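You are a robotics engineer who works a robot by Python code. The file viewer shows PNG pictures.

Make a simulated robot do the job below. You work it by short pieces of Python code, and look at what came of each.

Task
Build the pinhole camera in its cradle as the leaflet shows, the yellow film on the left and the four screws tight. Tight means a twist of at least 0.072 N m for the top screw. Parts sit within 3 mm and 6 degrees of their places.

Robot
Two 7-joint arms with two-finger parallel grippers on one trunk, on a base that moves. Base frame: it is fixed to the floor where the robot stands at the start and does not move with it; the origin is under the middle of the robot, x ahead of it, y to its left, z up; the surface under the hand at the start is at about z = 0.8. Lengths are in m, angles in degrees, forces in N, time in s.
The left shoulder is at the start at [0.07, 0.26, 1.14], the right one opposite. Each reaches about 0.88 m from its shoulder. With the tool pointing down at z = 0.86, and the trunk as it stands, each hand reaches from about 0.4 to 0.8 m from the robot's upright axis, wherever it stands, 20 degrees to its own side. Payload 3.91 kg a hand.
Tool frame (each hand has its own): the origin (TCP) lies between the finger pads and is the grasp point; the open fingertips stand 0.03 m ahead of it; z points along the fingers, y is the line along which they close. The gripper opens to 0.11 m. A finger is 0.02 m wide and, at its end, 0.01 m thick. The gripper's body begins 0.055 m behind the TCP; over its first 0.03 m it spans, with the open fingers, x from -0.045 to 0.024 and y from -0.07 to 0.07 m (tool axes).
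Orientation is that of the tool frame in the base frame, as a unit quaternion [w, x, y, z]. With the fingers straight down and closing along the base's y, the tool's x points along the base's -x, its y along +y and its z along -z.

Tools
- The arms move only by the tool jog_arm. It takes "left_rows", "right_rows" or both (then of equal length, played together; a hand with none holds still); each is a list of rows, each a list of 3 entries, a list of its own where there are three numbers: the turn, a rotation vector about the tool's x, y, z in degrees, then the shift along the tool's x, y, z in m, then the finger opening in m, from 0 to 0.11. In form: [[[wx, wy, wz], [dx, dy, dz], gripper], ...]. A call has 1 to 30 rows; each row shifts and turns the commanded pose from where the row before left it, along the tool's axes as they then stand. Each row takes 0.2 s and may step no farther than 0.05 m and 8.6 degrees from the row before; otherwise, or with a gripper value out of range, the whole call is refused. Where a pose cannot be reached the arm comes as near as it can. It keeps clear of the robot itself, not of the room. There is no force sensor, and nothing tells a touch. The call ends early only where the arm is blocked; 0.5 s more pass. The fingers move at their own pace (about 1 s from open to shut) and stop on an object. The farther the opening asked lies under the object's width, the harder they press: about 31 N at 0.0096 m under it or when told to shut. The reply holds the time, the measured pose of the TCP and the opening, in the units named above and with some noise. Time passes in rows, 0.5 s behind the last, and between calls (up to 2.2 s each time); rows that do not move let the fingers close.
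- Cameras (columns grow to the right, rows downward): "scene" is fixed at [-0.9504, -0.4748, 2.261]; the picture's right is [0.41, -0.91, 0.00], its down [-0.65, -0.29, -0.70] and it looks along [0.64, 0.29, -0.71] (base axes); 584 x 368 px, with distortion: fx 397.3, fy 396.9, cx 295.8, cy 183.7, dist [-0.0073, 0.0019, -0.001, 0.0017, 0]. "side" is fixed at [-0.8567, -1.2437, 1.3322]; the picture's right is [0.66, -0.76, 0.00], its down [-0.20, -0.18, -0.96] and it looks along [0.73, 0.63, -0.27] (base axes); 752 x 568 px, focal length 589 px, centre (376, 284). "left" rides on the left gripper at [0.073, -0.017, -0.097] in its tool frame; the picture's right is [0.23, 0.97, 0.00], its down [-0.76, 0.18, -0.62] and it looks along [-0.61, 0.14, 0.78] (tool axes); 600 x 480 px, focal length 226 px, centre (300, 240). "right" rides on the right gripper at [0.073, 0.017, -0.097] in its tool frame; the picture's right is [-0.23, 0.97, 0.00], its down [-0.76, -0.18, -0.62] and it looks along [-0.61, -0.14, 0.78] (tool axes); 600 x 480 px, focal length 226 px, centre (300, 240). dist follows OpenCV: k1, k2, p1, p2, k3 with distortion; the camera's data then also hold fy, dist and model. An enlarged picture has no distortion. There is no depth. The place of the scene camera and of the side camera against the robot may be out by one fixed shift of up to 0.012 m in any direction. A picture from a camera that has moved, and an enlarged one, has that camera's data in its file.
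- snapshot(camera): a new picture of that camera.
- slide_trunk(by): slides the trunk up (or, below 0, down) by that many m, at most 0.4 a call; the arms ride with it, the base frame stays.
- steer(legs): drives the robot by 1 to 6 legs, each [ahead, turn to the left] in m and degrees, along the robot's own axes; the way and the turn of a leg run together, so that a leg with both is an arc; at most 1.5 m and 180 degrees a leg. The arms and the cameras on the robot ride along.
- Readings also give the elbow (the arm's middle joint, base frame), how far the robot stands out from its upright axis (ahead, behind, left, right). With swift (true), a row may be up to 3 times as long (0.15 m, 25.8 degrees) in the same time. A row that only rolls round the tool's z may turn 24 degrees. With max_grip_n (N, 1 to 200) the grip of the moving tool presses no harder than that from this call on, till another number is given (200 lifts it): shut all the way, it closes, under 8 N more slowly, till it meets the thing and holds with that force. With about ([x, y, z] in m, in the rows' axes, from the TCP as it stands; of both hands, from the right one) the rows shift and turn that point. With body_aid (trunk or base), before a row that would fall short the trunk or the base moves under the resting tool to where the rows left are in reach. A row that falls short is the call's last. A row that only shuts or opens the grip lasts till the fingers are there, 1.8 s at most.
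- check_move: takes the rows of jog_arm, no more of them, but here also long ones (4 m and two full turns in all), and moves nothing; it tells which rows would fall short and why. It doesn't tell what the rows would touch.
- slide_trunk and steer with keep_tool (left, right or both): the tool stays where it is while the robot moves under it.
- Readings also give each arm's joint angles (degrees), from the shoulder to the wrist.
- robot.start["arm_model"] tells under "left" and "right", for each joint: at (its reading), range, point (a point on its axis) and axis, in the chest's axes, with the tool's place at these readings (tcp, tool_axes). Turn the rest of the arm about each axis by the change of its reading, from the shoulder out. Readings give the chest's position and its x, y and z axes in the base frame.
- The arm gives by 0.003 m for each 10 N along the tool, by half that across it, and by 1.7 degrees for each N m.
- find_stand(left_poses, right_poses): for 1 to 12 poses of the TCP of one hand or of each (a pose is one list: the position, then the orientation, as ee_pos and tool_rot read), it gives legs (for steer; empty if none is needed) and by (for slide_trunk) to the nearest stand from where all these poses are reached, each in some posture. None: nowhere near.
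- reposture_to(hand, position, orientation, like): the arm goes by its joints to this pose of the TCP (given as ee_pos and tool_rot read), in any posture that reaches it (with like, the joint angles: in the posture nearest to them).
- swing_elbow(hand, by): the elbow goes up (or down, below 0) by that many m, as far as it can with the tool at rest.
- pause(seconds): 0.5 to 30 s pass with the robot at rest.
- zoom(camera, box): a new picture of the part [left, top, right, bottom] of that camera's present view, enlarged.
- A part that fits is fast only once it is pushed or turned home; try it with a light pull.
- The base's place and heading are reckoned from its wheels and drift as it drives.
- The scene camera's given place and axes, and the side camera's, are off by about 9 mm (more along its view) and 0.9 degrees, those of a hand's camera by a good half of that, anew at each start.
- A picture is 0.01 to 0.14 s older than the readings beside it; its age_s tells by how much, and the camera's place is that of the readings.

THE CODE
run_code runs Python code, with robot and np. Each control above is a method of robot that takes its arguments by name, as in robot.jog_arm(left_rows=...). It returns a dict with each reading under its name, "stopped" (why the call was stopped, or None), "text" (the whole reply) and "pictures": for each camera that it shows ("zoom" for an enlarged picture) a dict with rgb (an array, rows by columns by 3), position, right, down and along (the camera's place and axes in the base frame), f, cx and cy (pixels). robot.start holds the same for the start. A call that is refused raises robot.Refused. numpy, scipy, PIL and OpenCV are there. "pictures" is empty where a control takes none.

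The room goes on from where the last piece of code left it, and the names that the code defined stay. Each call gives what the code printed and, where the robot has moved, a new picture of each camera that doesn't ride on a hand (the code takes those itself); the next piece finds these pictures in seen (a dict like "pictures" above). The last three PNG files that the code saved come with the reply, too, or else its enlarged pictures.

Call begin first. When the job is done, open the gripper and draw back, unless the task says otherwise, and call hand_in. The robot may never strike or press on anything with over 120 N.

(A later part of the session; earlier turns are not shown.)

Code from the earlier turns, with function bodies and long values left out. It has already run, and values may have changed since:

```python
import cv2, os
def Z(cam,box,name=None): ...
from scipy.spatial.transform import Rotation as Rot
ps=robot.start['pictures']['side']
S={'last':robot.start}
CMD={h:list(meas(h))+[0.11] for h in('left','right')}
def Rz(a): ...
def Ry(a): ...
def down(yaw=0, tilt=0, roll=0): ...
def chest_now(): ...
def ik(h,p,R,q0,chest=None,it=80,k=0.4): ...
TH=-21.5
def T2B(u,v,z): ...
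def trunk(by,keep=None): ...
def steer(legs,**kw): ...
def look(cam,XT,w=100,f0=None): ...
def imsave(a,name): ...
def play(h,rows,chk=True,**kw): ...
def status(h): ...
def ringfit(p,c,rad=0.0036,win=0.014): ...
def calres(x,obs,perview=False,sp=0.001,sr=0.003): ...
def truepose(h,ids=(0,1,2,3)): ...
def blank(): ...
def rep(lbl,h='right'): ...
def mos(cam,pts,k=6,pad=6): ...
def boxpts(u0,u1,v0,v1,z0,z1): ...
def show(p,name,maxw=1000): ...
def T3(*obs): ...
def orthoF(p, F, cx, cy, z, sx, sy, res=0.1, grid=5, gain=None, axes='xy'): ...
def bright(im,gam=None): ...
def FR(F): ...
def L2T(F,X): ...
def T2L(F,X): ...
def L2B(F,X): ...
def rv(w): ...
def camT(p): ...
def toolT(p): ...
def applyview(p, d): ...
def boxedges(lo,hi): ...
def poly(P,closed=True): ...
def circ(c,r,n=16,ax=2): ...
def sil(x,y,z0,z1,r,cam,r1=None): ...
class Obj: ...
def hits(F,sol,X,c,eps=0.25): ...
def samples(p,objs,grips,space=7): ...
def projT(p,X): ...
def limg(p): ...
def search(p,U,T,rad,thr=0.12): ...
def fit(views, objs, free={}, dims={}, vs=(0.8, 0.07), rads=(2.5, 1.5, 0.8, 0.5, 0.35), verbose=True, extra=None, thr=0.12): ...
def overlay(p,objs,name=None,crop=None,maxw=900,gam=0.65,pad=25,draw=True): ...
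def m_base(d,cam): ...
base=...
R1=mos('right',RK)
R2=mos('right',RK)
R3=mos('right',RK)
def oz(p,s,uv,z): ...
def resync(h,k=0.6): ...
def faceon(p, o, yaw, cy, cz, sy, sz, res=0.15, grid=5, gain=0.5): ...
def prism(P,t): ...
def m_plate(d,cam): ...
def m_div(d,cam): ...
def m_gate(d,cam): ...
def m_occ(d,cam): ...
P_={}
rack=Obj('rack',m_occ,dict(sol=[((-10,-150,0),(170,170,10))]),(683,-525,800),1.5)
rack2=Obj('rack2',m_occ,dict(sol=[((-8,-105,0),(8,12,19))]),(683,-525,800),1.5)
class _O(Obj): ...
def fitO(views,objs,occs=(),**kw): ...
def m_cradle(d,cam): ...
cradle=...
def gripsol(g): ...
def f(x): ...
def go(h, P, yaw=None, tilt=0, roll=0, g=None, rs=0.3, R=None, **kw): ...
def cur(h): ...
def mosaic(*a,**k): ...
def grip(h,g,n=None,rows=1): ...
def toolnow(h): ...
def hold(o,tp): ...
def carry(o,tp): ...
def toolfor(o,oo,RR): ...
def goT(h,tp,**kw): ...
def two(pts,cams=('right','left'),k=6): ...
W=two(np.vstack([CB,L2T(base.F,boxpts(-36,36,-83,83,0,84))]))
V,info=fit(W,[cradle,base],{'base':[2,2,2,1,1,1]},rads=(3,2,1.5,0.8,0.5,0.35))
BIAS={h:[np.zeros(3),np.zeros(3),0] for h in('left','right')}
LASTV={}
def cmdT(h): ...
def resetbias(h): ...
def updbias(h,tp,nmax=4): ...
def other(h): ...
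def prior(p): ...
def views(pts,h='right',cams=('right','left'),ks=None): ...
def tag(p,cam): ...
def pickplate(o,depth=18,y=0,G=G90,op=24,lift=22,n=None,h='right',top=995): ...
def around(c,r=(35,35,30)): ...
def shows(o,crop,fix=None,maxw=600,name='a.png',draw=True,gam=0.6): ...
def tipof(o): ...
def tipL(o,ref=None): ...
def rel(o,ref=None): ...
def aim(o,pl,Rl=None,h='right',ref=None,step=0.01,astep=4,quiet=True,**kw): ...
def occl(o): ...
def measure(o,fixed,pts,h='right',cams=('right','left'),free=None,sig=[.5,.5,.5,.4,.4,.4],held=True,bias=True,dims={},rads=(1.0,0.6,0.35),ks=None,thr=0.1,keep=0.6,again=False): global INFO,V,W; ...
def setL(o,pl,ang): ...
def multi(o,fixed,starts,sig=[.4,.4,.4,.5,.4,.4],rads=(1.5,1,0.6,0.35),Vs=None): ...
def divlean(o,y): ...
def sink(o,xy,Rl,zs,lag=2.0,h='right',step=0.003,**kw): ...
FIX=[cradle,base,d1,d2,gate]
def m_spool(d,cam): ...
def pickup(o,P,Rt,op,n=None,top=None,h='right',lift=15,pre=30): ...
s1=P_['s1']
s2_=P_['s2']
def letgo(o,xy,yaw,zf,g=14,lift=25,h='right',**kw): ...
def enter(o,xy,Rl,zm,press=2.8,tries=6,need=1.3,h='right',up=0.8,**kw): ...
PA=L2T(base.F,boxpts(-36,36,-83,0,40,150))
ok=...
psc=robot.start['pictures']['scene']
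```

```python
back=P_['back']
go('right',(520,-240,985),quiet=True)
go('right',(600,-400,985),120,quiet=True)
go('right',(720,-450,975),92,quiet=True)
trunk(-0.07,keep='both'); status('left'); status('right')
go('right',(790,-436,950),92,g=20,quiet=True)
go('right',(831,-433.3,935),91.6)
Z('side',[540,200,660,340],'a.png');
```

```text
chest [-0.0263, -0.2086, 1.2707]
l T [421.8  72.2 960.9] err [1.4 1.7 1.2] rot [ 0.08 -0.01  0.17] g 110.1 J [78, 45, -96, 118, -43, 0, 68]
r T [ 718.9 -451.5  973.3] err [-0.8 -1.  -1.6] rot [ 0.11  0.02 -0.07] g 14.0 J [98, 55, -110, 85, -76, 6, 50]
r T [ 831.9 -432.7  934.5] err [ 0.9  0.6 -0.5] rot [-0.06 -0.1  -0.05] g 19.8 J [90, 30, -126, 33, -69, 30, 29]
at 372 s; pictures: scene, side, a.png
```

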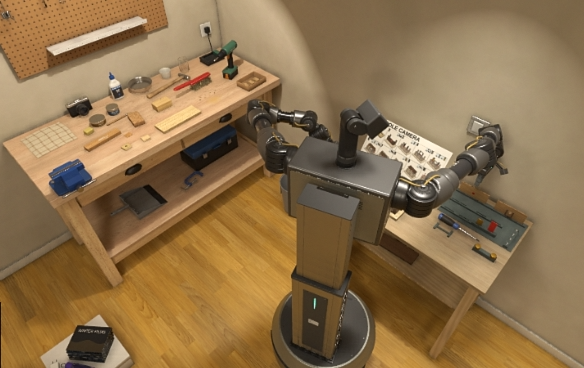

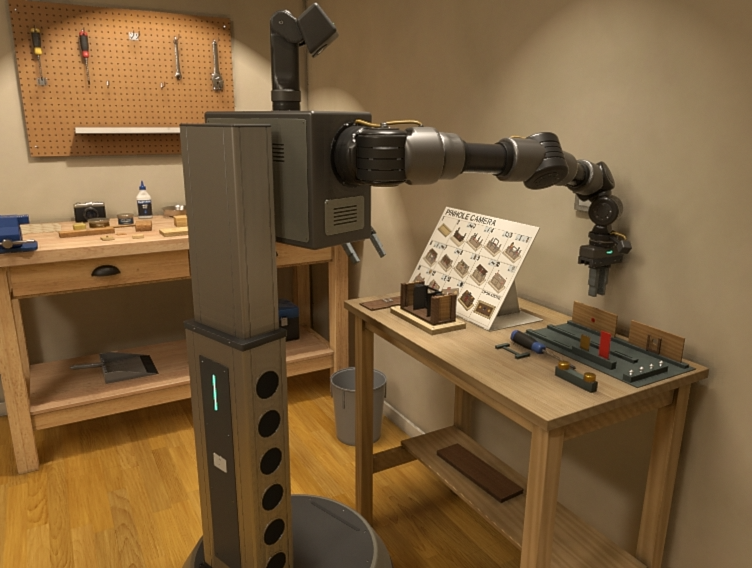

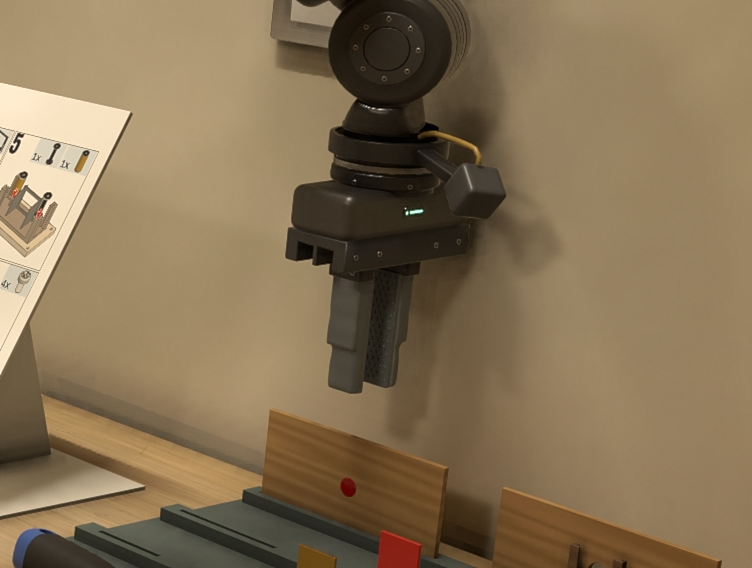

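```python
pickplate(back,depth=13,op=20,top=975)
go('right',(640,-440,980),92,quiet=True,step=0.03)
trunk(0.06,keep='both')
go('right',(560,-400,995),92,quiet=True,step=0.03)
go('right',(500,-190,1005),170,step=0.03)
carry(back,toolnow('right'))
p=mos('left',L2T(back.F,boxpts(-2,2,-70,70,-68,0))/1000); overlay(p,[back],'a.png',crop=L2T(back.F,boxpts(-2,2,-70,70,-68,0)),maxw=600,draw=False);
```

```text
r T [ 831.4 -432.9  888.4] err [0.3 0.4 1.2] rot [-0.18 -0.09 -0.02] g 19.8 J [85, 28, -127, 28, -64, 32, 30]
right opening 3.2
r T [ 829.5 -433.5  976.7] err [-1.6 -0.1  1.7] rot [-0.18 -0.09 -0.02] g 3.2 J [96, 32, -123, 38, -74, 26, 28]
chest [-0.0271, -0.2083, 1.3257]
r T [ 499.6 -192.5 1007.2] err [-0.4 -2.5  2.2] rot [ 0.11  0.01 -0.08] g 3.2 J [96, 21, -113, 120, -69, -6, 39]
at 386 s; pictures: scene, side, z.png, a.png
```

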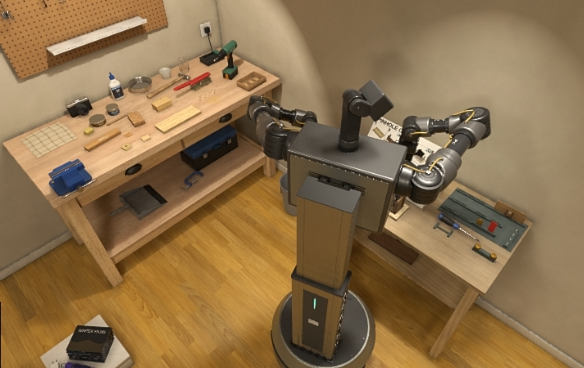

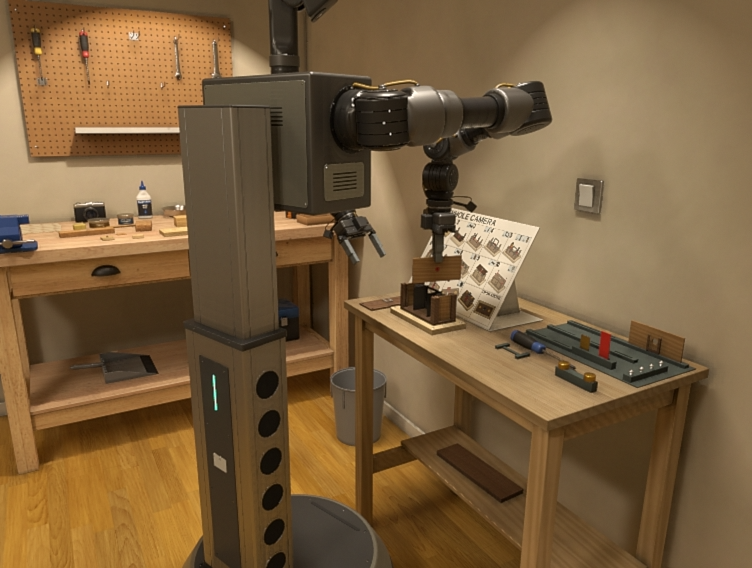

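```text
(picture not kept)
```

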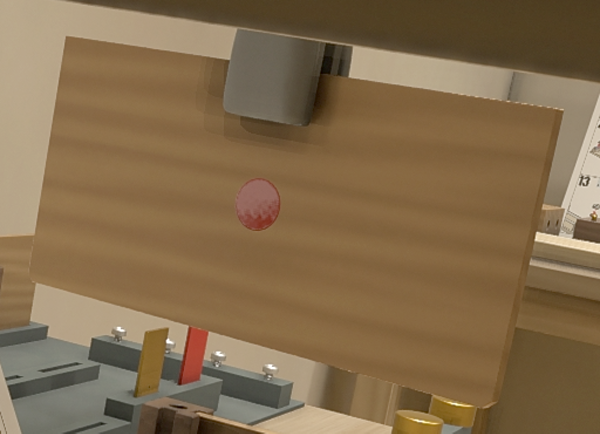

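```python
resetbias('right')
aim(back,(28,0,108),0,step=0.04,astep=7.5); resync('right',.5)
aim(back,(28,0,94),0)
PA=L2T(base.F,boxpts(-10,36,-83,83,40,150))
measure(back,FIX,PA,sig=[1,1,1,.5,.5,.5],rads=(1.5,1,0.6,0.35))
aim(back,(28,0,88),0); measure(back,FIX,PA)
aim(back,(28,0,86.5),0); measure(back,FIX,PA)
shows(back,L2T(base.F,boxpts(20,36,-83,83,70,140)),maxw=550)
```

```text
back @[28.89 -1.29 93.51] [0.2 0.2 0.4] | 69/78 121/162 loc 365/497 708/769  slip [-0.2 -0.8 -0. ] [ 0.2 -0.1  0. ] dev [ 1.5 -0.9 -0.5]
back @[27.52  1.31 88.57] [-0.3 -0.3 -0.2] | 57/80 119/181 loc 215/572 706/763  slip [-0.  -0.6  0.5] [-0.2 -0.1 -0.1] dev [-0.8  2.1  0.1]
back @[27.68  0.16 86.18] [-0.1 -0.2 -0.2] | 78/78 122/180 loc 373/541 700/763  slip [ 0.1  0.5 -0.4] [0.2 0.  0. ] dev [-0.6 -0.4  0.1]
at 391 s; pictures: scene, side, z.png, a.png
```

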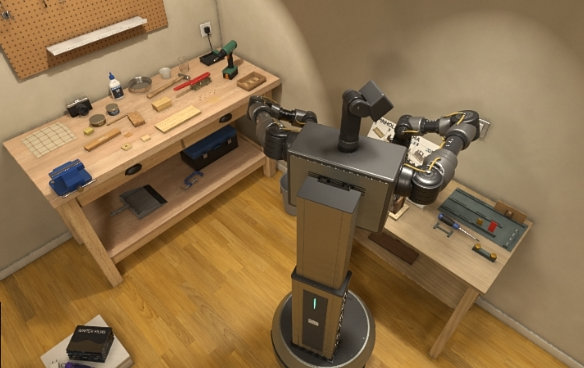

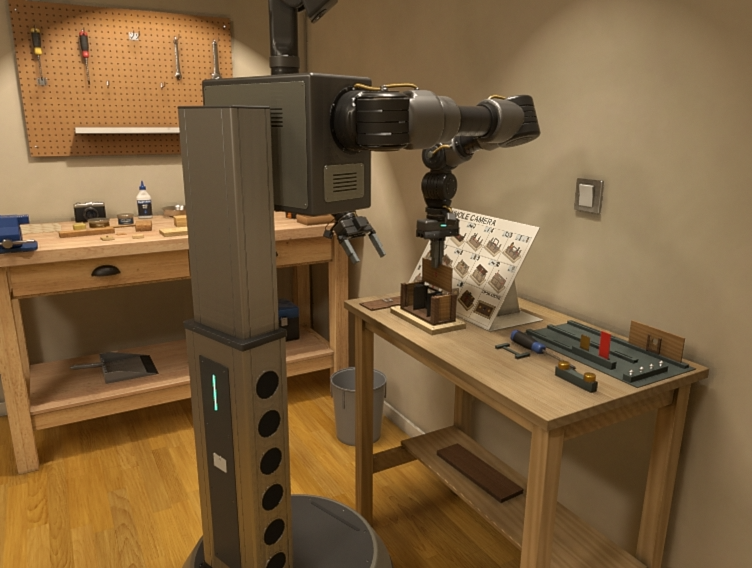

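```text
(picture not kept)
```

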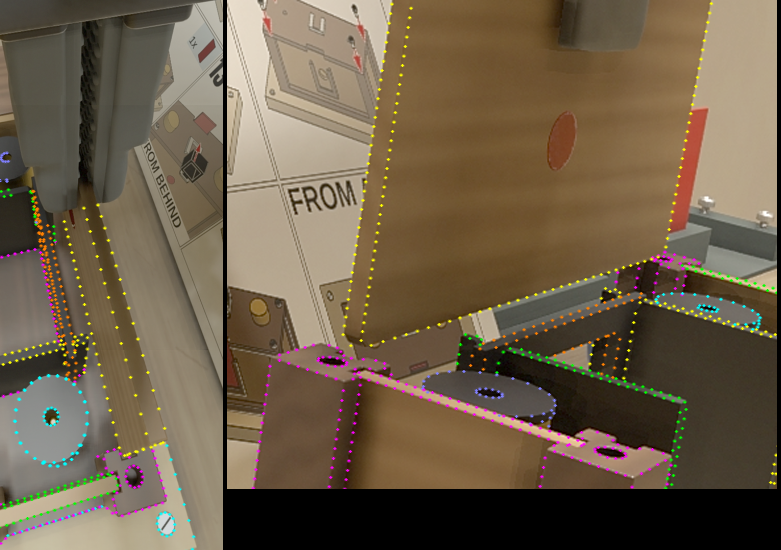

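```python
def localize(W,objs,fr,thr=0.1):
    st=[(o,o.o.copy(),o.R.copy()) for o in objs]
    def reset():
        for o,a,b in st: o.o=a.copy();o.R=b.copy()
    def ratio(I,i):
        a=np.sum([v for k,v in I['q'].items() if k[0]==i] or [(0,1)],0); return a[0]/max(a[1],1)
    V,I=fit(W,objs,fr,rads=(2.5,1.5,0.8,0.5,0.35),verbose=False,thr=thr)
    bad=[i for i in range(len(W)) if ratio(I,i)<0.55]
    if not bad: return V,I
    W=list(W)
    for i in bad:
        best=(-1,None)
        for d in [(0,0,0),(2,0,0),(-2,0,0),(0,2,0),(0,-2,0),(0,0,2),(0,0,-2),(2,2,0),(-2,2,0),(2,-2,0),(-2,-2,0)]:
            reset(); v,ii=fit([applyview(W[i],np.r_[d,0,0,0])],objs,{},rads=(2,1.2,0.7,0.35),verbose=False,thr=thr); r=ratio(ii,0)
            if r>best[0]: best=(r,v[0])
            if r>0.68: break
        W[i]=best[1]
    reset(); return fit(W,objs,fr,rads=(1.2,0.8,0.5,0.35),verbose=False,thr=thr)
def prior(p):
    L=LASTV.get(p['cam'])
    if L is not None and np.allclose(L['cmd'][0],p['cmd'][0],atol=1e-6) and np.allclose(L['cmd'][1],p['cmd'][1],atol=1e-5):
        d=np.r_[toolT(L)[0]-toolT(p)[0],Rot.from_matrix(toolT(L)[1]@toolT(p)[1].T).as_rotvec(degrees=True)]
        if np.abs(d[:3]).max()<5: return applyview(p,d)
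    return applyview(p,np.r_[0.5*(toolnow(p['cam'])[0]-toolT(p)[0]),0,0,0])
def measure(o,fixed,pts,h='right',cams=('right','left'),free=None,sig=[.5,.5,.5,.4,.4,.4],held=True,bias=True,dims={},rads=(1.0,0.6,0.35),ks=None,thr=0.1,keep=0.6,again=False,say=True):
    global V,INFO,W
    if not again: W=views(pts,h,cams,ks)
    fr=dict(free or {}); fixed=list(fixed)
    if base in fixed and o is not base: fr.setdefault('base',[0.4,0.4,0.02,0.01,0.01,0.15])
    b0=base.o.copy(); att=[(x,(x.o-base.o)@base.R,base.R.T@x.R) for x in fixed if getattr(x,'inbase',False)]
    hv=cams.index(h) if h in cams else None
    if held: carry(o,toolT(W[hv]) if hv is not None else toolnow(h))
    V,I1=localize(W,[occl(x) if getattr(x,'inbase',False) and not getattr(x,'ref',False) else x for x in fixed]+[occl(o)],fr,thr)
    for x,a,b in att: x.o=base.o+base.R@a; x.R=base.R@b
    for p in V: LASTV[p['cam']]=p
    if held and hv is not None: tp=toolT(V[hv]); carry(o,tp)
    V,INFO=fit(V,[occl(x) for x in fixed]+[o],{o.name:sig},dims,vs=(0.05,0.01),rads=rads,verbose=False,thr=thr)
    Q=[INFO['q'].get((i,o.name),(0,0)) for i in range(len(V))]; s=''
    if held and hv is not None:
        tp=toolT(V[hv]); old=o.rel; hold(o,tp)
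        s=' slip %s %s dev %s'%((tp[1]@(o.rel[0]-old[0])).round(1),Rot.from_matrix(tp[1]@o.rel[1]@old[1].T@tp[1].T).as_rotvec(degrees=True).round(1),(tp[0]-cmdT(h)[0]-BIAS[h][0]).round(1))
        if any(a<keep*b for a,b in Q): o.rel=old; s+=' (POOR)'
        if bias: updbias(h,tp)
    ql=[tuple(np.sum([v for k,v in I1['q'].items() if k[0]==i] or [(0,0)],0)) for i in range(len(V))]
    if say:
        print((rel(o)+' | '+' '.join('%d/%d'%q for q in Q)+' loc '+' '.join('%d/%d'%q for q in ql)+s).replace('  ',' ').replace('  ',' '))
        if np.abs(base.o-b0).max()>0.4: print('   ',rel(base,cradle))
    return V
ok=enter(back,(28,0),0,84,press=3.2,need=2.0)
if ok: ok=sink(back,(28,0),0,(74,55,31),step=0.005)
print(ok)
if ok:
    letgo(back,(28,0),0,16); back.inbase=True; FIX.append(back)
shows(back,L2T(base.F,boxpts(20,36,-83,83,50,100)),maxw=450)
```

```text
back @[27.87 -0.49 80.56] [-0. -0.2 0. ] | 73/78 114/168 loc 420/581 696/749 slip [ 0. 0.1 -0.2] [-0. -0. 0.1] dev [-0.5 -0.8 -0.1]
back @[28.03 -0.47 74.21] [-0. -0.3 0. ] | 71/77 96/130 loc 443/532 684/744 slip [0. 0. 0.1] [-0. -0. -0.1] dev [-0.4 -0.8 0.2]
back @[27.81 -0.44 55.23] [ 0.1 -0.4 0.1] | 61/73 73/99 loc 426/536 691/744 slip [ 0. -0. -0.2] [ 0. -0. 0.] dev [-0.9 -0.6 0.4]
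back @[27.97 -0.32 31.5 ] [ 0.2 -0.4 0.1] | 62/65 45/58 loc 426/551 698/750 slip [-0. -0. -0.4] [ 0.1 -0. -0. ] dev [-1. -0.5 0.9]
    base @[-0.06 -0.93  7.56] [-0.  0. -0.]
True
right opening 13.9
back @[28.09 0.3 15.99] [ 0.1 -0. 0. ] | 74/78 69/72 loc 446/574 703/761
at 397 s; pictures: scene, side, z.png, a.png
```

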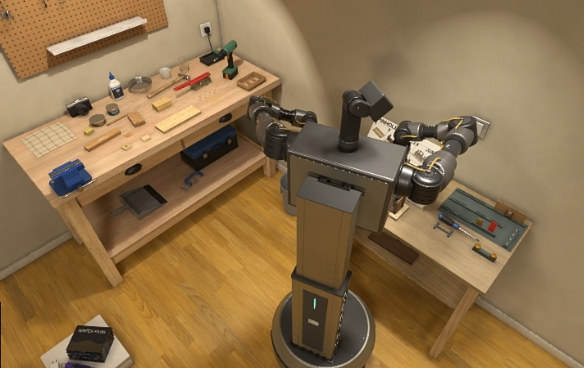

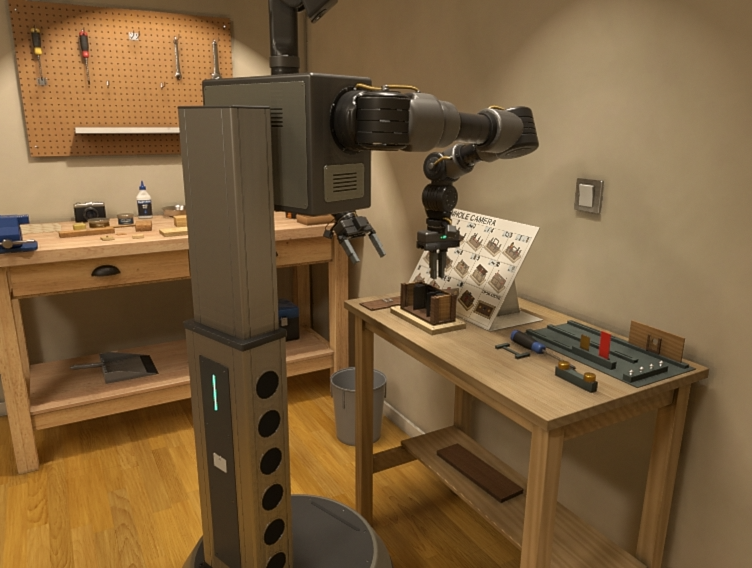

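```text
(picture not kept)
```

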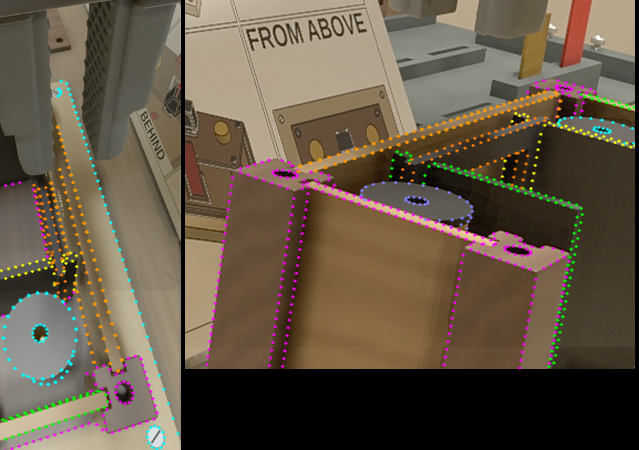

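```python
c=chest_now()
for hd in (0,10,18,25):
    for z in (1.22,1.28,1.33):
        ch=(np.r_[c[0][:2],z],Rz(hd)@c[1]); ms=[]
        for P,yw in [((836,-614,887),92),((836,-614,975),92),((770,-683,850),92),((673,-683,850),92),((560,-640,860),92),((600,-430,990),92),((470,-154,990),92),((500,-80,920),92)]:
            q,e,m=ik('right',T2B(*P)/1000,down(TH+yw),[90,40,-120,70,-65,10,40],ch,it=50); ms.append(int(m) if e<1e-3 else -1)
        q,e,m=ik('left',*CMD['left'][:2],S['last']['left_joint angles'],ch,it=50)
        print(hd,z,ms,'left',int(m) if e<1e-3 else -1)
```

```text
0 1.22 [-1, -1, 20, 18, 14, 11, 18, 24] left 22
0 1.28 [-1, -1, 14, 27, 27, 14, 21, 23] left 27
0 1.33 [-1, -1, 2, 34, 35, 17, 23, 23] left 32
10 1.22 [11, 3, 20, 18, 21, 0, 8, 23] left 32
10 1.28 [8, 10, 28, 32, 32, 6, 11, 23] left 37
10 1.33 [2, 10, 24, 34, 31, 12, 15, 23] left 42
18 1.22 [15, 2, 21, 23, 28, -1, 0, 19] left 37
18 1.28 [22, 10, 31, 28, 25, -1, 3, 22] left 39
18 1.33 [17, 19, 30, 30, 24, 9, 7, 22] left 41
25 1.22 [13, -1, 26, 28, 20, 9, -1, 13] left 33
25 1.28 [28, 7, 28, 16, 20, 11, -1, 18] left 32
25 1.33 [27, 19, 29, 22, 6, 16, 1, 22] left 31
at 397 s; pictures: none, as the robot has not moved
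```

```python
front=P_['front']
go('right',(530,-220,985),quiet=True)
go('right',(620,-440,985),92,quiet=True)
go('right',(720,-590,975),92,quiet=True)
steer([[0,14]],keep_tool='both')
trunk(-0.025,keep='both'); status('left'); status('right')
go('right',(790,-614,945),91.6,g=20)
p=prior(mos('right',boxpts(0.68,0.84,-0.70,-0.53,0.81,0.88)))
rackfix=[front,P_['pin'],P_['red'],rack,rack2]
Vr,I=localize([p],rackfix,{}); print(I['q'],toolT(Vr[0])[0]-toolnow('right')[0])
overlay(Vr[0],rackfix,'a.png',maxw=700);
```

```text
base [-0.0279, -0.2058, 13.8] T [ 0.0495 -0.2017  0.    ]
chest [-0.0269, -0.2087, 1.3097]
l T [421.6  69.2 959.5] err [ 0.2 -0.3  0.5] rot [0. 0. 0.] g 110.1 J [76, 24, -98, 100, -44, 6, 58]
r T [ 719.2 -593.9  973.2] err [ 0.  -0.3  0.4] rot [0. 0. 0.] g 13.9 J [96, 90, -111, 82, -75, 2, 26]
r T [ 786.9 -615.9  948.2] err [-3.1 -1.9  3.2] rot [-0.03  0.16 -0.05] g 20.0 J [88, 76, -115, 54, -67, 15, 14]
{(0, 'front'): (100, 108), (0, 'pin'): (73, 87), (0, 'red'): (85, 147)} [ 1.9218  0.6162 -0.5796]
at 407 s; pictures: scene, side, z.png, a.png
```

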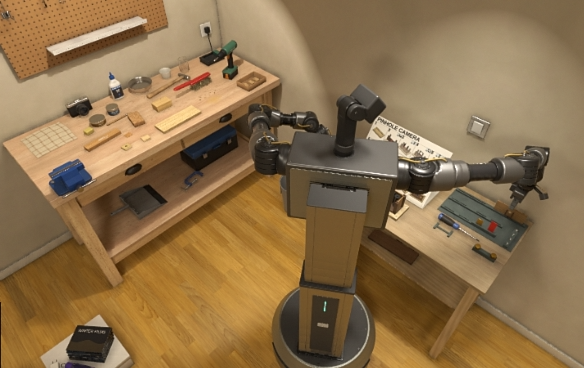

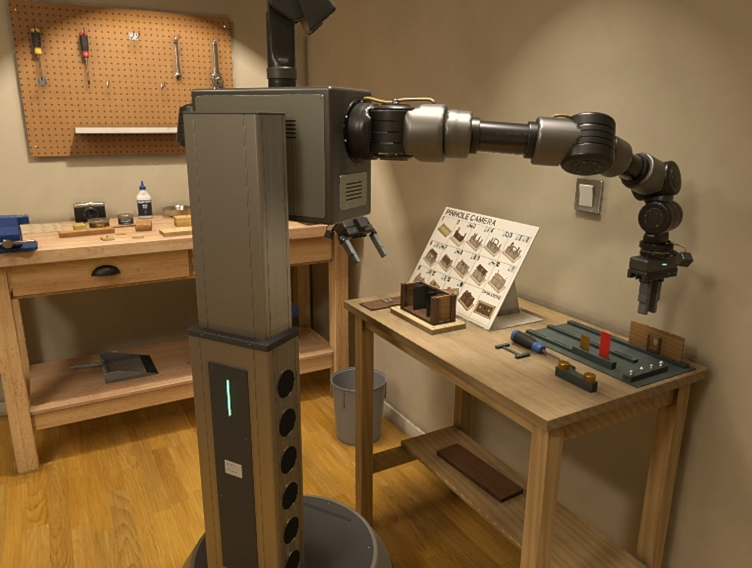

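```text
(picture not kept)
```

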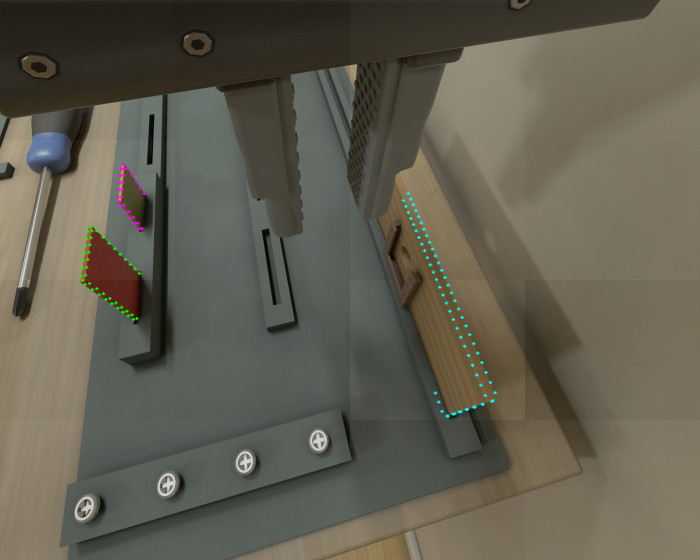

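```python
resync('right',0.7)
front.o=front.o-np.array([1.7,0.5,0])
pickplate(front,depth=12,op=22,top=930)
go('right',(800,-612,960),quiet=True,step=0.02)
go('right',(740,-590,985),quiet=True,step=0.02)
go('right',(700,-540,990),step=0.03)
steer([[0,-14]],keep_tool='both')
trunk(0.025,keep='both')
go('right',(570,-410,995),92,quiet=True,step=0.03)
go('right',(500,-190,1005),165,step=0.03)
carry(front,toolnow('right'))
p=mos('left',L2T(front.F,boxpts(-2,2,-70,70,-68,0))/1000); FB=p; overlay(p,[front],'a.png',crop=L2T(front.F,boxpts(-2,2,-70,70,-68,0)),maxw=900,draw=False);
```

```text
r T [ 835.4 -613.8  887.1] err [ 0.6  0.5 -0.7] rot [-0.11 -0.02  0.09] g 21.7 J [69, 55, -132, 17, -48, 48, 20]
right opening 2.9
r T [ 837.  -614.3  929.4] err [ 2.1  0.  -0.6] rot [-0.08 -0.17  0.09] g 2.9 J [77, 58, -128, 20, -60, 41, 10]
r T [ 699.2 -538.1  990.5] err [-0.8  1.9  0.5] rot [-0.07  0.08  0.03] g 2.9 J [86, 89, -97, 94, -79, -1, 39]
base [-0.0286, -0.2086, -0.0] T [ 0.0498 -0.2046  0.    ]
chest [-0.0256, -0.2081, 1.3376]
r T [ 497.2 -190.3 1006.4] err [-2.8 -0.3  1.4] rot [-0.01  0.23  0.03] g 2.9 J [94, 21, -112, 120, -70, -6, 43]
at 427 s; pictures: scene, side, z.png, a.png
```

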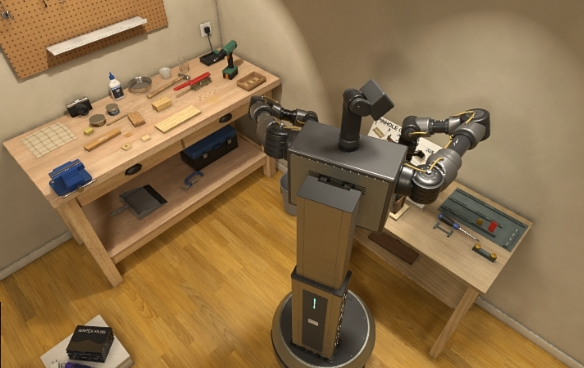

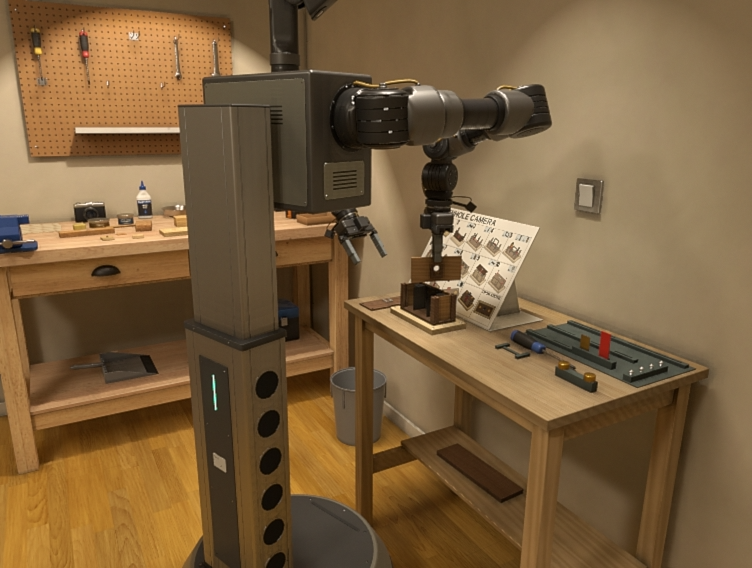

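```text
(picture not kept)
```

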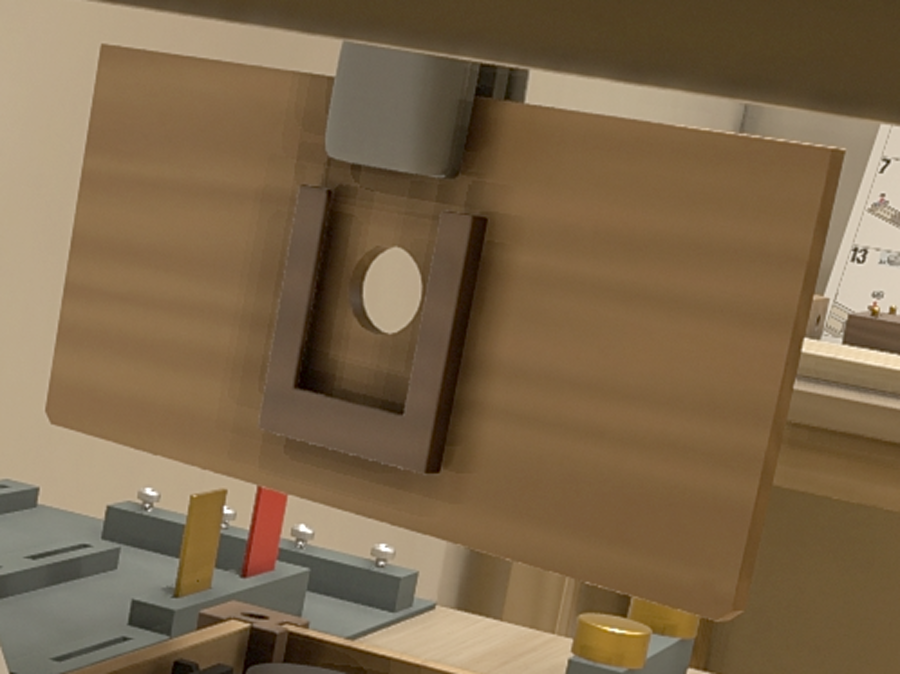

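```python
resetbias('right'); LASTV.clear()
aim(front,(-28,0,108),0,step=0.04,astep=7.5); resync('right',.6)
aim(front,(-28,0,96),0)
PA=L2T(base.F,boxpts(-36,30,-83,83,30,150))
measure(front,FIX,PA,sig=[1,1,1,.5,.5,.5],rads=(1.5,1,0.6,0.35))
print([ (toolT(p)[0]-toolnow(p['cam'])[0]).round(1) for p in V])
aim(front,(-28,0,89),0); measure(front,FIX,PA)
aim(front,(-28,0,86.5),0); measure(front,FIX,PA)
shows(front,L2T(base.F,boxpts(-36,-20,-83,83,70,140)),maxw=550)
```

```text
front @[-27.68 -1.05 95.47] [-0.2 -0. 0.1] | 62/79 136/162 loc 318/460 636/732 slip [-0.1 -0.5 0.9] [-0.1 -0. -0.1] dev [ 0.4 -0.3 -1.4]
[array([ 0.4, -0.6,  0.1]), array([ 1.4, -0.4, -0.9])]
front @[-26.98 -0.12 88.74] [ 0.1 -0.4 -0.4] | 57/78 130/165 loc 308/469 671/724 slip [-0.1 -0.1 -0.3] [ 0.1 -0.1 -0. ] dev [0.5 0. 0.1]
front @[-27.51 -0.03 86.43] [-0. -0.3 -0.2] | 61/78 127/164 loc 337/477 662/718 slip [ 0. -0. -0.3] [ 0. -0. 0.] dev [-0. -0. 0.2]
at 432 s; pictures: scene, side, z.png, a.png
```

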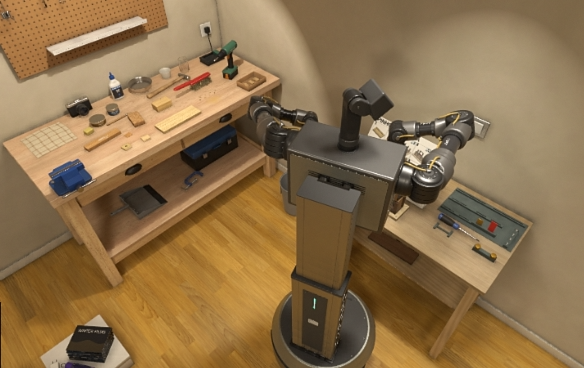

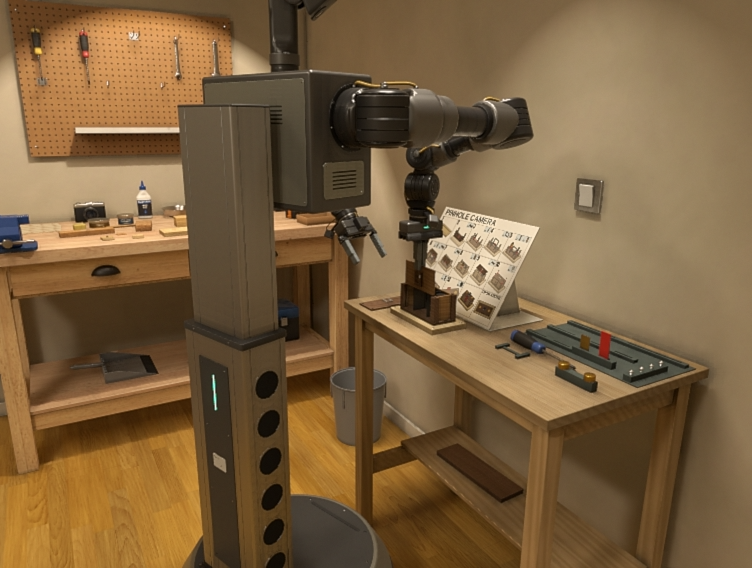

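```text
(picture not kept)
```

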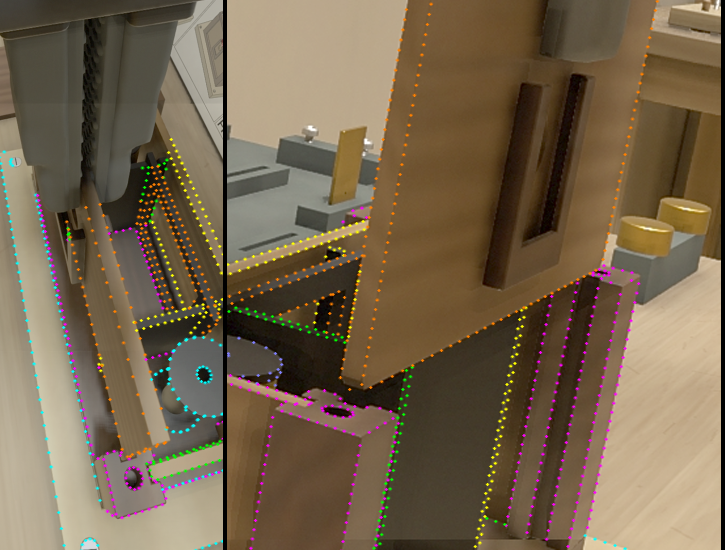

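```python
ok=enter(front,(-28,0),0,84,press=3.2,need=2.0)
if ok: ok=sink(front,(-28,0),0,(74,55,35,20),step=0.005)
if ok: sink(front,(-28,0),0,(14.5,))
print(ok)
if ok and tipL(front)[2]<17:
    aim(front,(-28,0,16),0)
    letgo(front,(-28,0),0,16,lift=40); front.inbase=True; FIX.append(front)
    go('right',L2T(base.F,(-28,45,140)),91.6,g=70,quiet=True)
    GB=L2T(base.F,boxpts(-38,-18,-20,20,25,84))
    PG=L2T(base.F,boxpts(-38,36,-83,40,25,84))
    measure(front,FIX[:-1],PG,held=False,ks={'right':6}); G1=V[0]; G1L=V[1]
    imsave(np.hstack([overlay(G1,[],crop=GB,maxw=600,gam=.5)]),'a.png')
```

```text
front @[-28.24 -0.27 80.94] [-0.1 -0.2 -0.2] | 62/80 145/158 loc 315/475 654/708 slip [0.3 0.1 0.1] [-0.1 0.2 -0.1] dev [-0.8 -0.2 0.1]
front @[-27.67 0.12 74.13] [ 0. -0.1 -0.1] | 60/79 124/147 loc 337/479 651/697 slip [-0.2 0. -0.5] [-0. -0.1 0.1] dev [0.4 0.1 0.6]
front @[-27.98 -0.16 55.8 ] [-0.1 -0.2 -0.2] | 57/74 102/116 loc 360/500 644/685 slip [-0. -0. 0.1] [-0. -0. -0.] dev [-0.2 -0. 0.7]
front @[-27.54 0.32 35.62] [ 0. -0.1 -0. ] | 40/71 100/103 loc 438/535 629/692 slip [ 0.1 -0. 0.2] [0.2 0. 0. ] dev [0.1 0.5 0.4] (POOR)
front @[-27.64 0.41 19.76] [ 0.2 0. -0. ] | 58/66 61/84 loc 490/590 557/652 slip [ 0. -0.1 0.2] [0.3 0.1 0.1] dev [ 0.3 0.3 -0.5]
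front @[-27.44 0.54 15.77] [ 0.1 -0.1 -0.1] | 39/53 68/70 loc 552/626 576/652 slip [ 0. -0. 0.1] [-0. -0.2 -0.1] dev [0.3 0.5 1.1]
True
right opening 13.9
front @[-27.59 0.49 15.87] [ 0. -0.1 -0. ] | 64/83 112/118 loc 412/529 588/696
front @[-27.64 0.4 15.93] [ 0. -0.1 0. ] | 117/141 103/113 loc 376/416 445/511
at 442 s; pictures: scene, side, z.png, a.png
```

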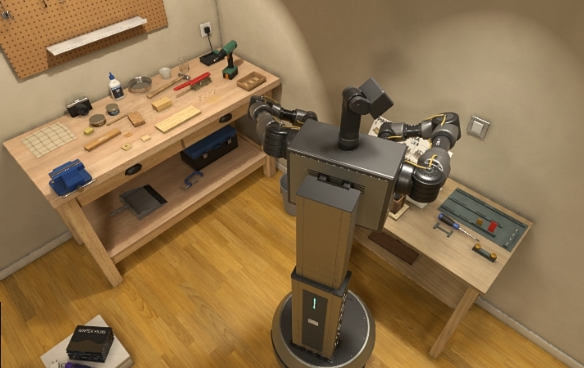

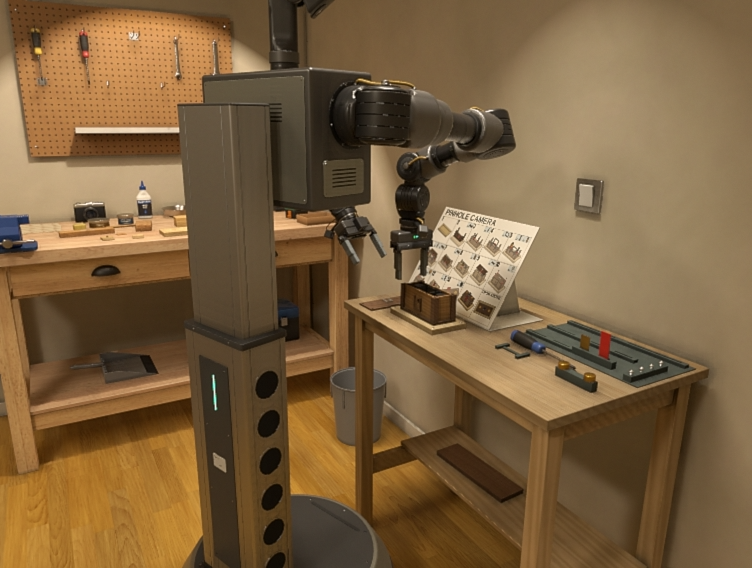

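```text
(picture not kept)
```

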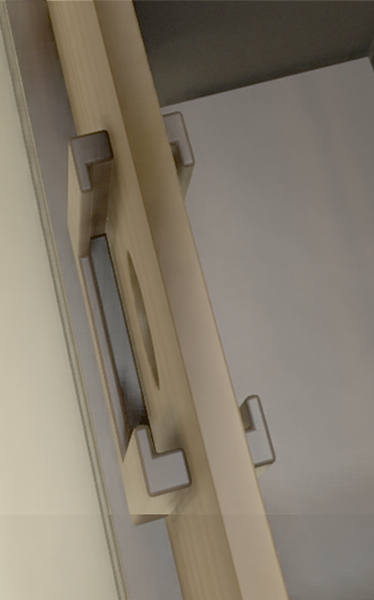

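```python
go('right',L2T(base.F,(5,55,140)),91.6,quiet=True)
measure(front,FIX[:-1],PG,held=False,ks={'right':6}); G2=V[0]
def m_guide(d,cam):
    E=[];sol=[]
    for s,n in((-1,'o'),(1,'i')):
        a,b,c,ts,tp,zt=[d[k+n] for k in('a','b','c','ts','tp','zt')]; zb=d['zb'+n]; zl=d['zl'+n]
        for sy in(1,-1):
            P=[(2,a),(2+tp,a),(2+tp,b),(2+ts,b),(2+ts,c),(2,c)]
            E+=poly([(s*x,sy*y,zt) for x,y in P])
            E+=[((s*(2+tp),sy*a,zt),(s*(2+tp),sy*a,zb)),((s*(2+tp),sy*b,zt),(s*(2+tp),sy*b,zl)),((s*2,sy*a,zt),(s*2,sy*a,zb))]
            for x0,x1,y0,y1 in[(2,2+tp,c,a),(2+ts,2+tp,b,a)]: sol.append(((min(s*x0,s*x1),min(sy*y0,sy*y1),zb),(max(s*x0,s*x1),max(sy*y0,sy*y1),zt)))
        E+=[((s*(2+tp),-a,zb),(s*(2+tp),a,zb)),((s*(2+tp),-b,zl),(s*(2+tp),b,zl))]
        sol.append(((min(s*(2+ts),s*(2+tp)),-a,zb),(max(s*(2+ts),s*(2+tp)),a,zl)))
    return E,sol
gd={}
for n in'oi': gd.update({k+n:v for k,v in dict(a=16.5,b=11,c=13.5,ts=2.8,tp=4.5,zt=-16.5,zb=-57,zl=-49).items()})
guide=Obj('guide',m_guide,gd,front.o,front.R)
_,I=fit([G1,G2,G1L],[occl(x) for x in FIX]+[guide],{}, {('guide',k):0.7 for k in gd},vs=(0.05,0.01),rads=(1.2,0.9,0.6,0.4,0.3),thr=0.07)
im=np.hstack([orthoF(p,front.F,0,0,guide.d['zti'],20,40,0.07,2.5,0.5) for p in(G1,G2)]); imsave(im,'a.png')
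leaf=lambda s,t:(np.array([606,-298.5,800])*(1-t)+np.array([759.5,-301.4,1060.7])*t+np.array([-11,400,0])*s)/1000
p=look('left',leaf(0.5,0.47),100); imsave(cv2.resize(p['rgb'],None,fx=1.4,fy=1.4,interpolation=cv2.INTER_CUBIC),'b.png')
```

```text
front @[-27.63 0.42 16.03] [ 0. -0.2 0. ] | 110/119 117/119 loc 449/525 451/535
 inl 0:guide 162/181 1:guide 162/187 2:guide 102/113
 view 0 [ 0.    0.01  0.    0.   -0.   -0.  ]
 view 1 [-0. -0.  0. -0. -0.  0.]
 view 2 [ 0. -0.  0. -0. -0.  0.]
  guide.ao=16.73(0.07), guide.bo=11.06(0.12), guide.co=13.74(0.10), guide.tso=3.20(0.09), guide.tpo=4.44(0.04), guide.zto=-16.49(0.30), guide.zbo=-57.53(0.31), guide.zlo=-49.46(0.32), guide.ai=16.56(0.08), guide.bi=11.20(0.13), guide.ci=13.65(0.15), guide.tsi=3.38(0.10), guide.tpi=4.60(0.05), guide.zti=-16.43(0.39), guide.zbi=-57.04(0.66), guide.zli=-48.92(0.67)
at 443 s; pictures: scene, side, z.png, a.png, b.png
```

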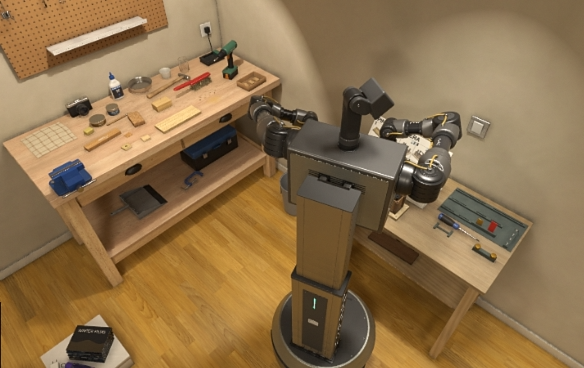

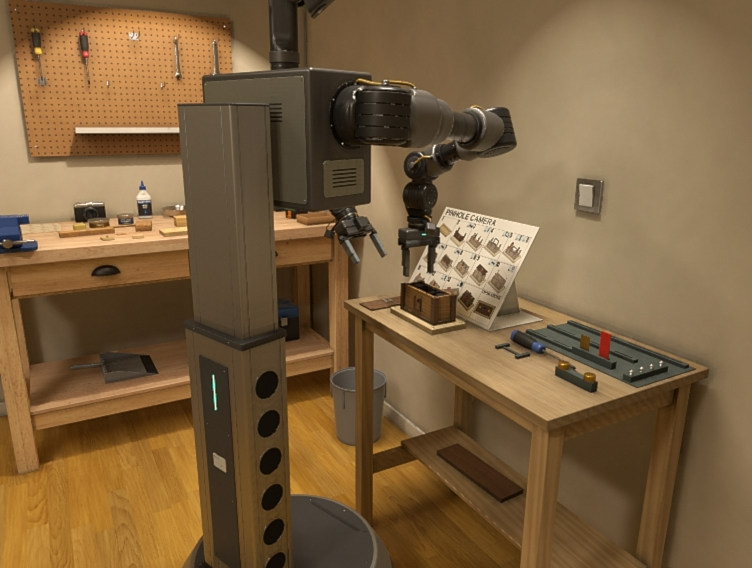

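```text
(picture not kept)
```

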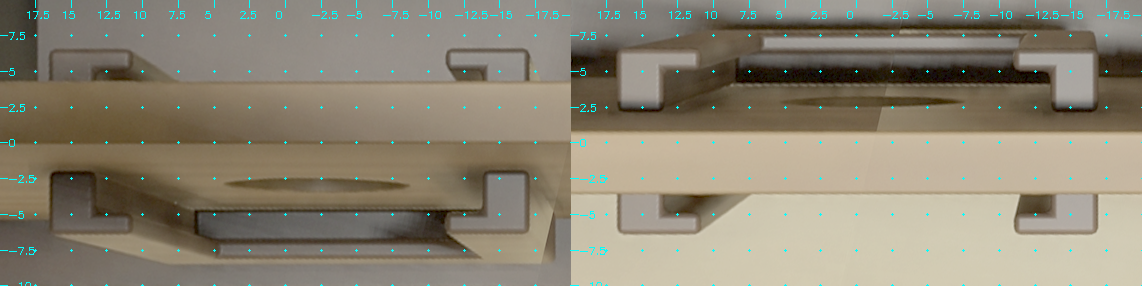

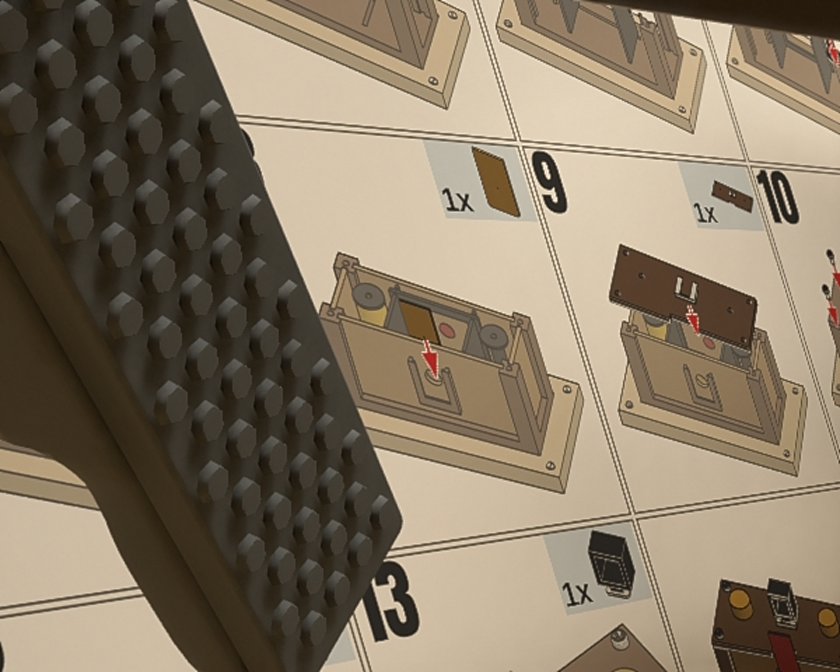

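```python
guide.inbase=True; FIX.append(guide)
pin=P_['pin']; pin.d.update(t=1.9,w=26,H=44); pin.tip=(0,0,-44)
go('right',(510,-200,975),quiet=True)
go('right',(580,-420,975),92,g=24,quiet=True)
pickplate(pin,depth=10,op=20,top=975,lift=25)
go('right',(560,-390,980),92,quiet=True)
aim(pin,(-20,0,110),0,step=0.04,astep=7.5); resync('right',.6)
aim(pin,(-21,0,94),0)
PA=L2T(base.F,boxpts(-36,30,-83,50,40,140))
measure(pin,FIX,PA,sig=[1,1,1,.5,.5,.5],rads=(2,1.5,1,0.6,0.35),dims={('pin','H'):2}); print(pin.d)
shows(pin,L2T(base.F,boxpts(-36,-15,-20,20,55,140)),maxw=550)
```

```text
r T [ 683.7 -544.   875. ] err [-0.1 -1.3  0.2] rot [-0.17 -0.08 -0.24] g 19.9 J [78, 59, -118, 77, -52, 2, 40]
right opening 0.9
r T [ 683.3 -542.7  974.8] err [-0.6 -0.1 -0.2] rot [-0.07 -0.15 -0.24] g 0.9 J [91, 66, -114, 87, -67, 1, 42]
pin @[-20.7 1.29 95.37] [0.3 0.1 0.1] | 27/33 62/69 loc 351/513 505/604 slip [-0.1 0.9 0. ] [ 0.1 -0.1 0. ] dev [ 0.6 -0. 1.4]
{'t': 1.9, 'w': 26, 'H': np.float64(43.95919592018014)}
at 459 s; pictures: scene, side, z.png, a.png
```

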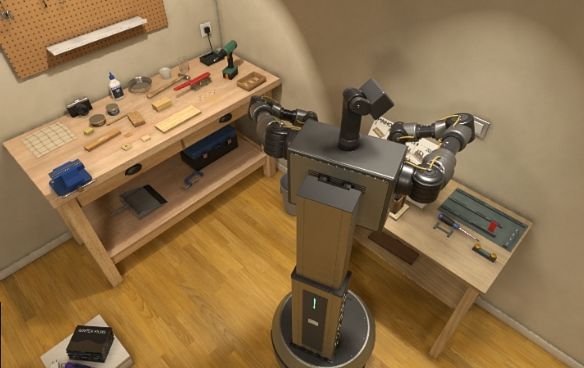

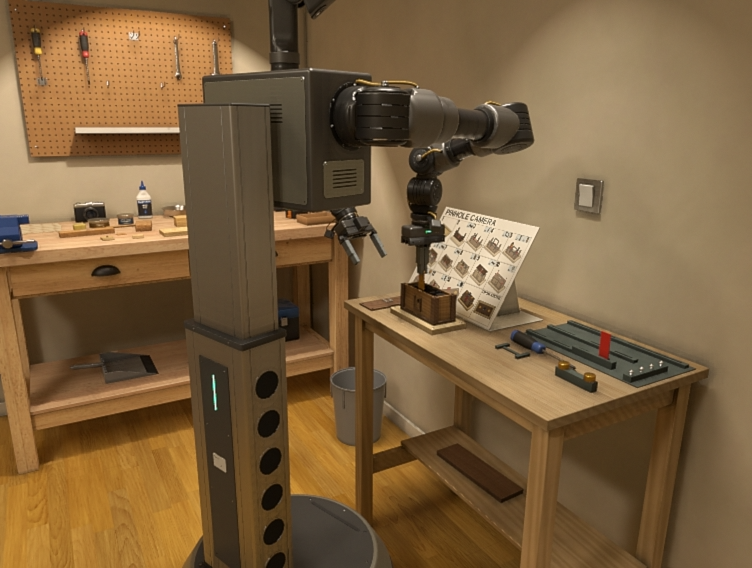

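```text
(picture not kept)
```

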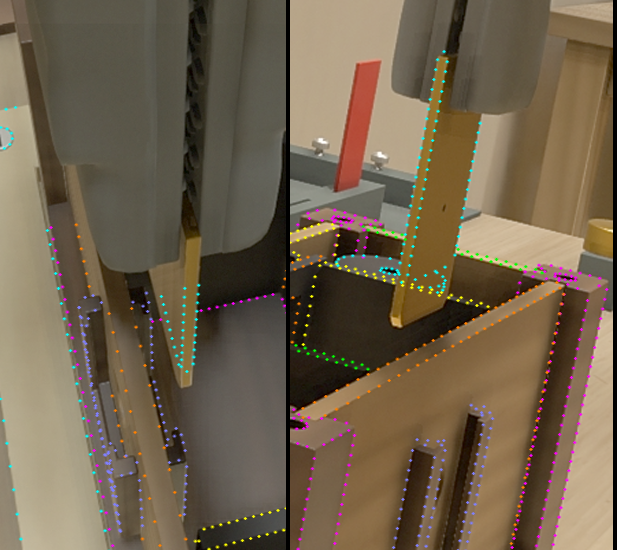

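```python
pin.d['H']=52; pin.tip=(0,0,-52)
measure(pin,FIX,PA,sig=[.5,.5,.5,.3,.3,.3],rads=(2,1.5,1,0.6,0.35),dims={('pin','H'):2},again=True,bias=False); print(pin.d); pin.tip=(0,0,-pin.d['H'])
gx,gy=T2L(base.F,L2T(front.F,(2+1.5,0,-16.5)))[:2]; print(gx,gy)
aim(pin,(gx+2.5,gy,78),Ry(1.0)); measure(pin,FIX,PA,keep=0.5)
aim(pin,(gx+0.5,gy,71),Ry(1.0)); measure(pin,FIX,PA,keep=0.5)
shows(pin,L2T(base.F,boxpts(-36,-15,-20,20,55,120)),maxw=450)
```

```text
pin @[-20.71 1.33 87.22] [0.3 0.1 0.1] | 38/40 77/81 loc 361/510 501/604 slip [-0. -0. -0.] [-0. 0. 0.] dev [ 0. -0. -0.1]
{'t': 1.9, 'w': 26, 'H': np.float64(52.754671432777656)}
-24.343086336168742 0.39515447752205934
pin @[-21.4 -0.13 77.4 ] [-0. 0.9 0.1] | 37/39 70/74 loc 381/520 505/603 slip [ 0.1 0.1 -0.1] [ 0. 0. -0.1] dev [ 0.2 -0.4 -0.5]
pin @[-23.26 0.13 70.84] [ 0.1 1. -0. ] | 38/39 56/61 loc 364/517 502/605 slip [-0. -0. -0.1] [ 0. 0. -0.] dev [ 0.6 -0.5 -0.1]
at 460 s; pictures: scene, side, z.png, a.png
```

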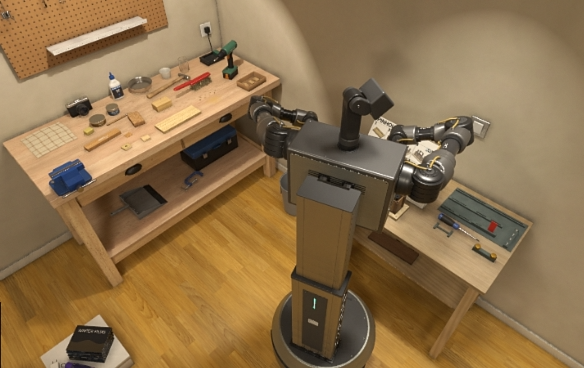

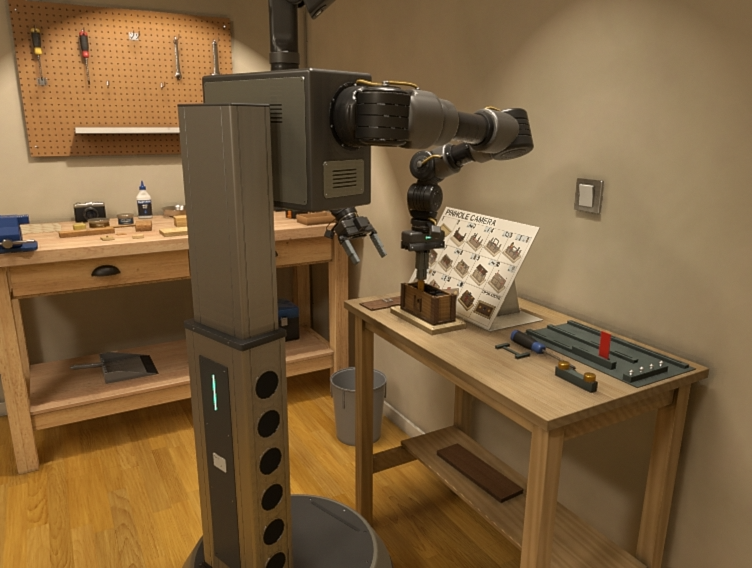

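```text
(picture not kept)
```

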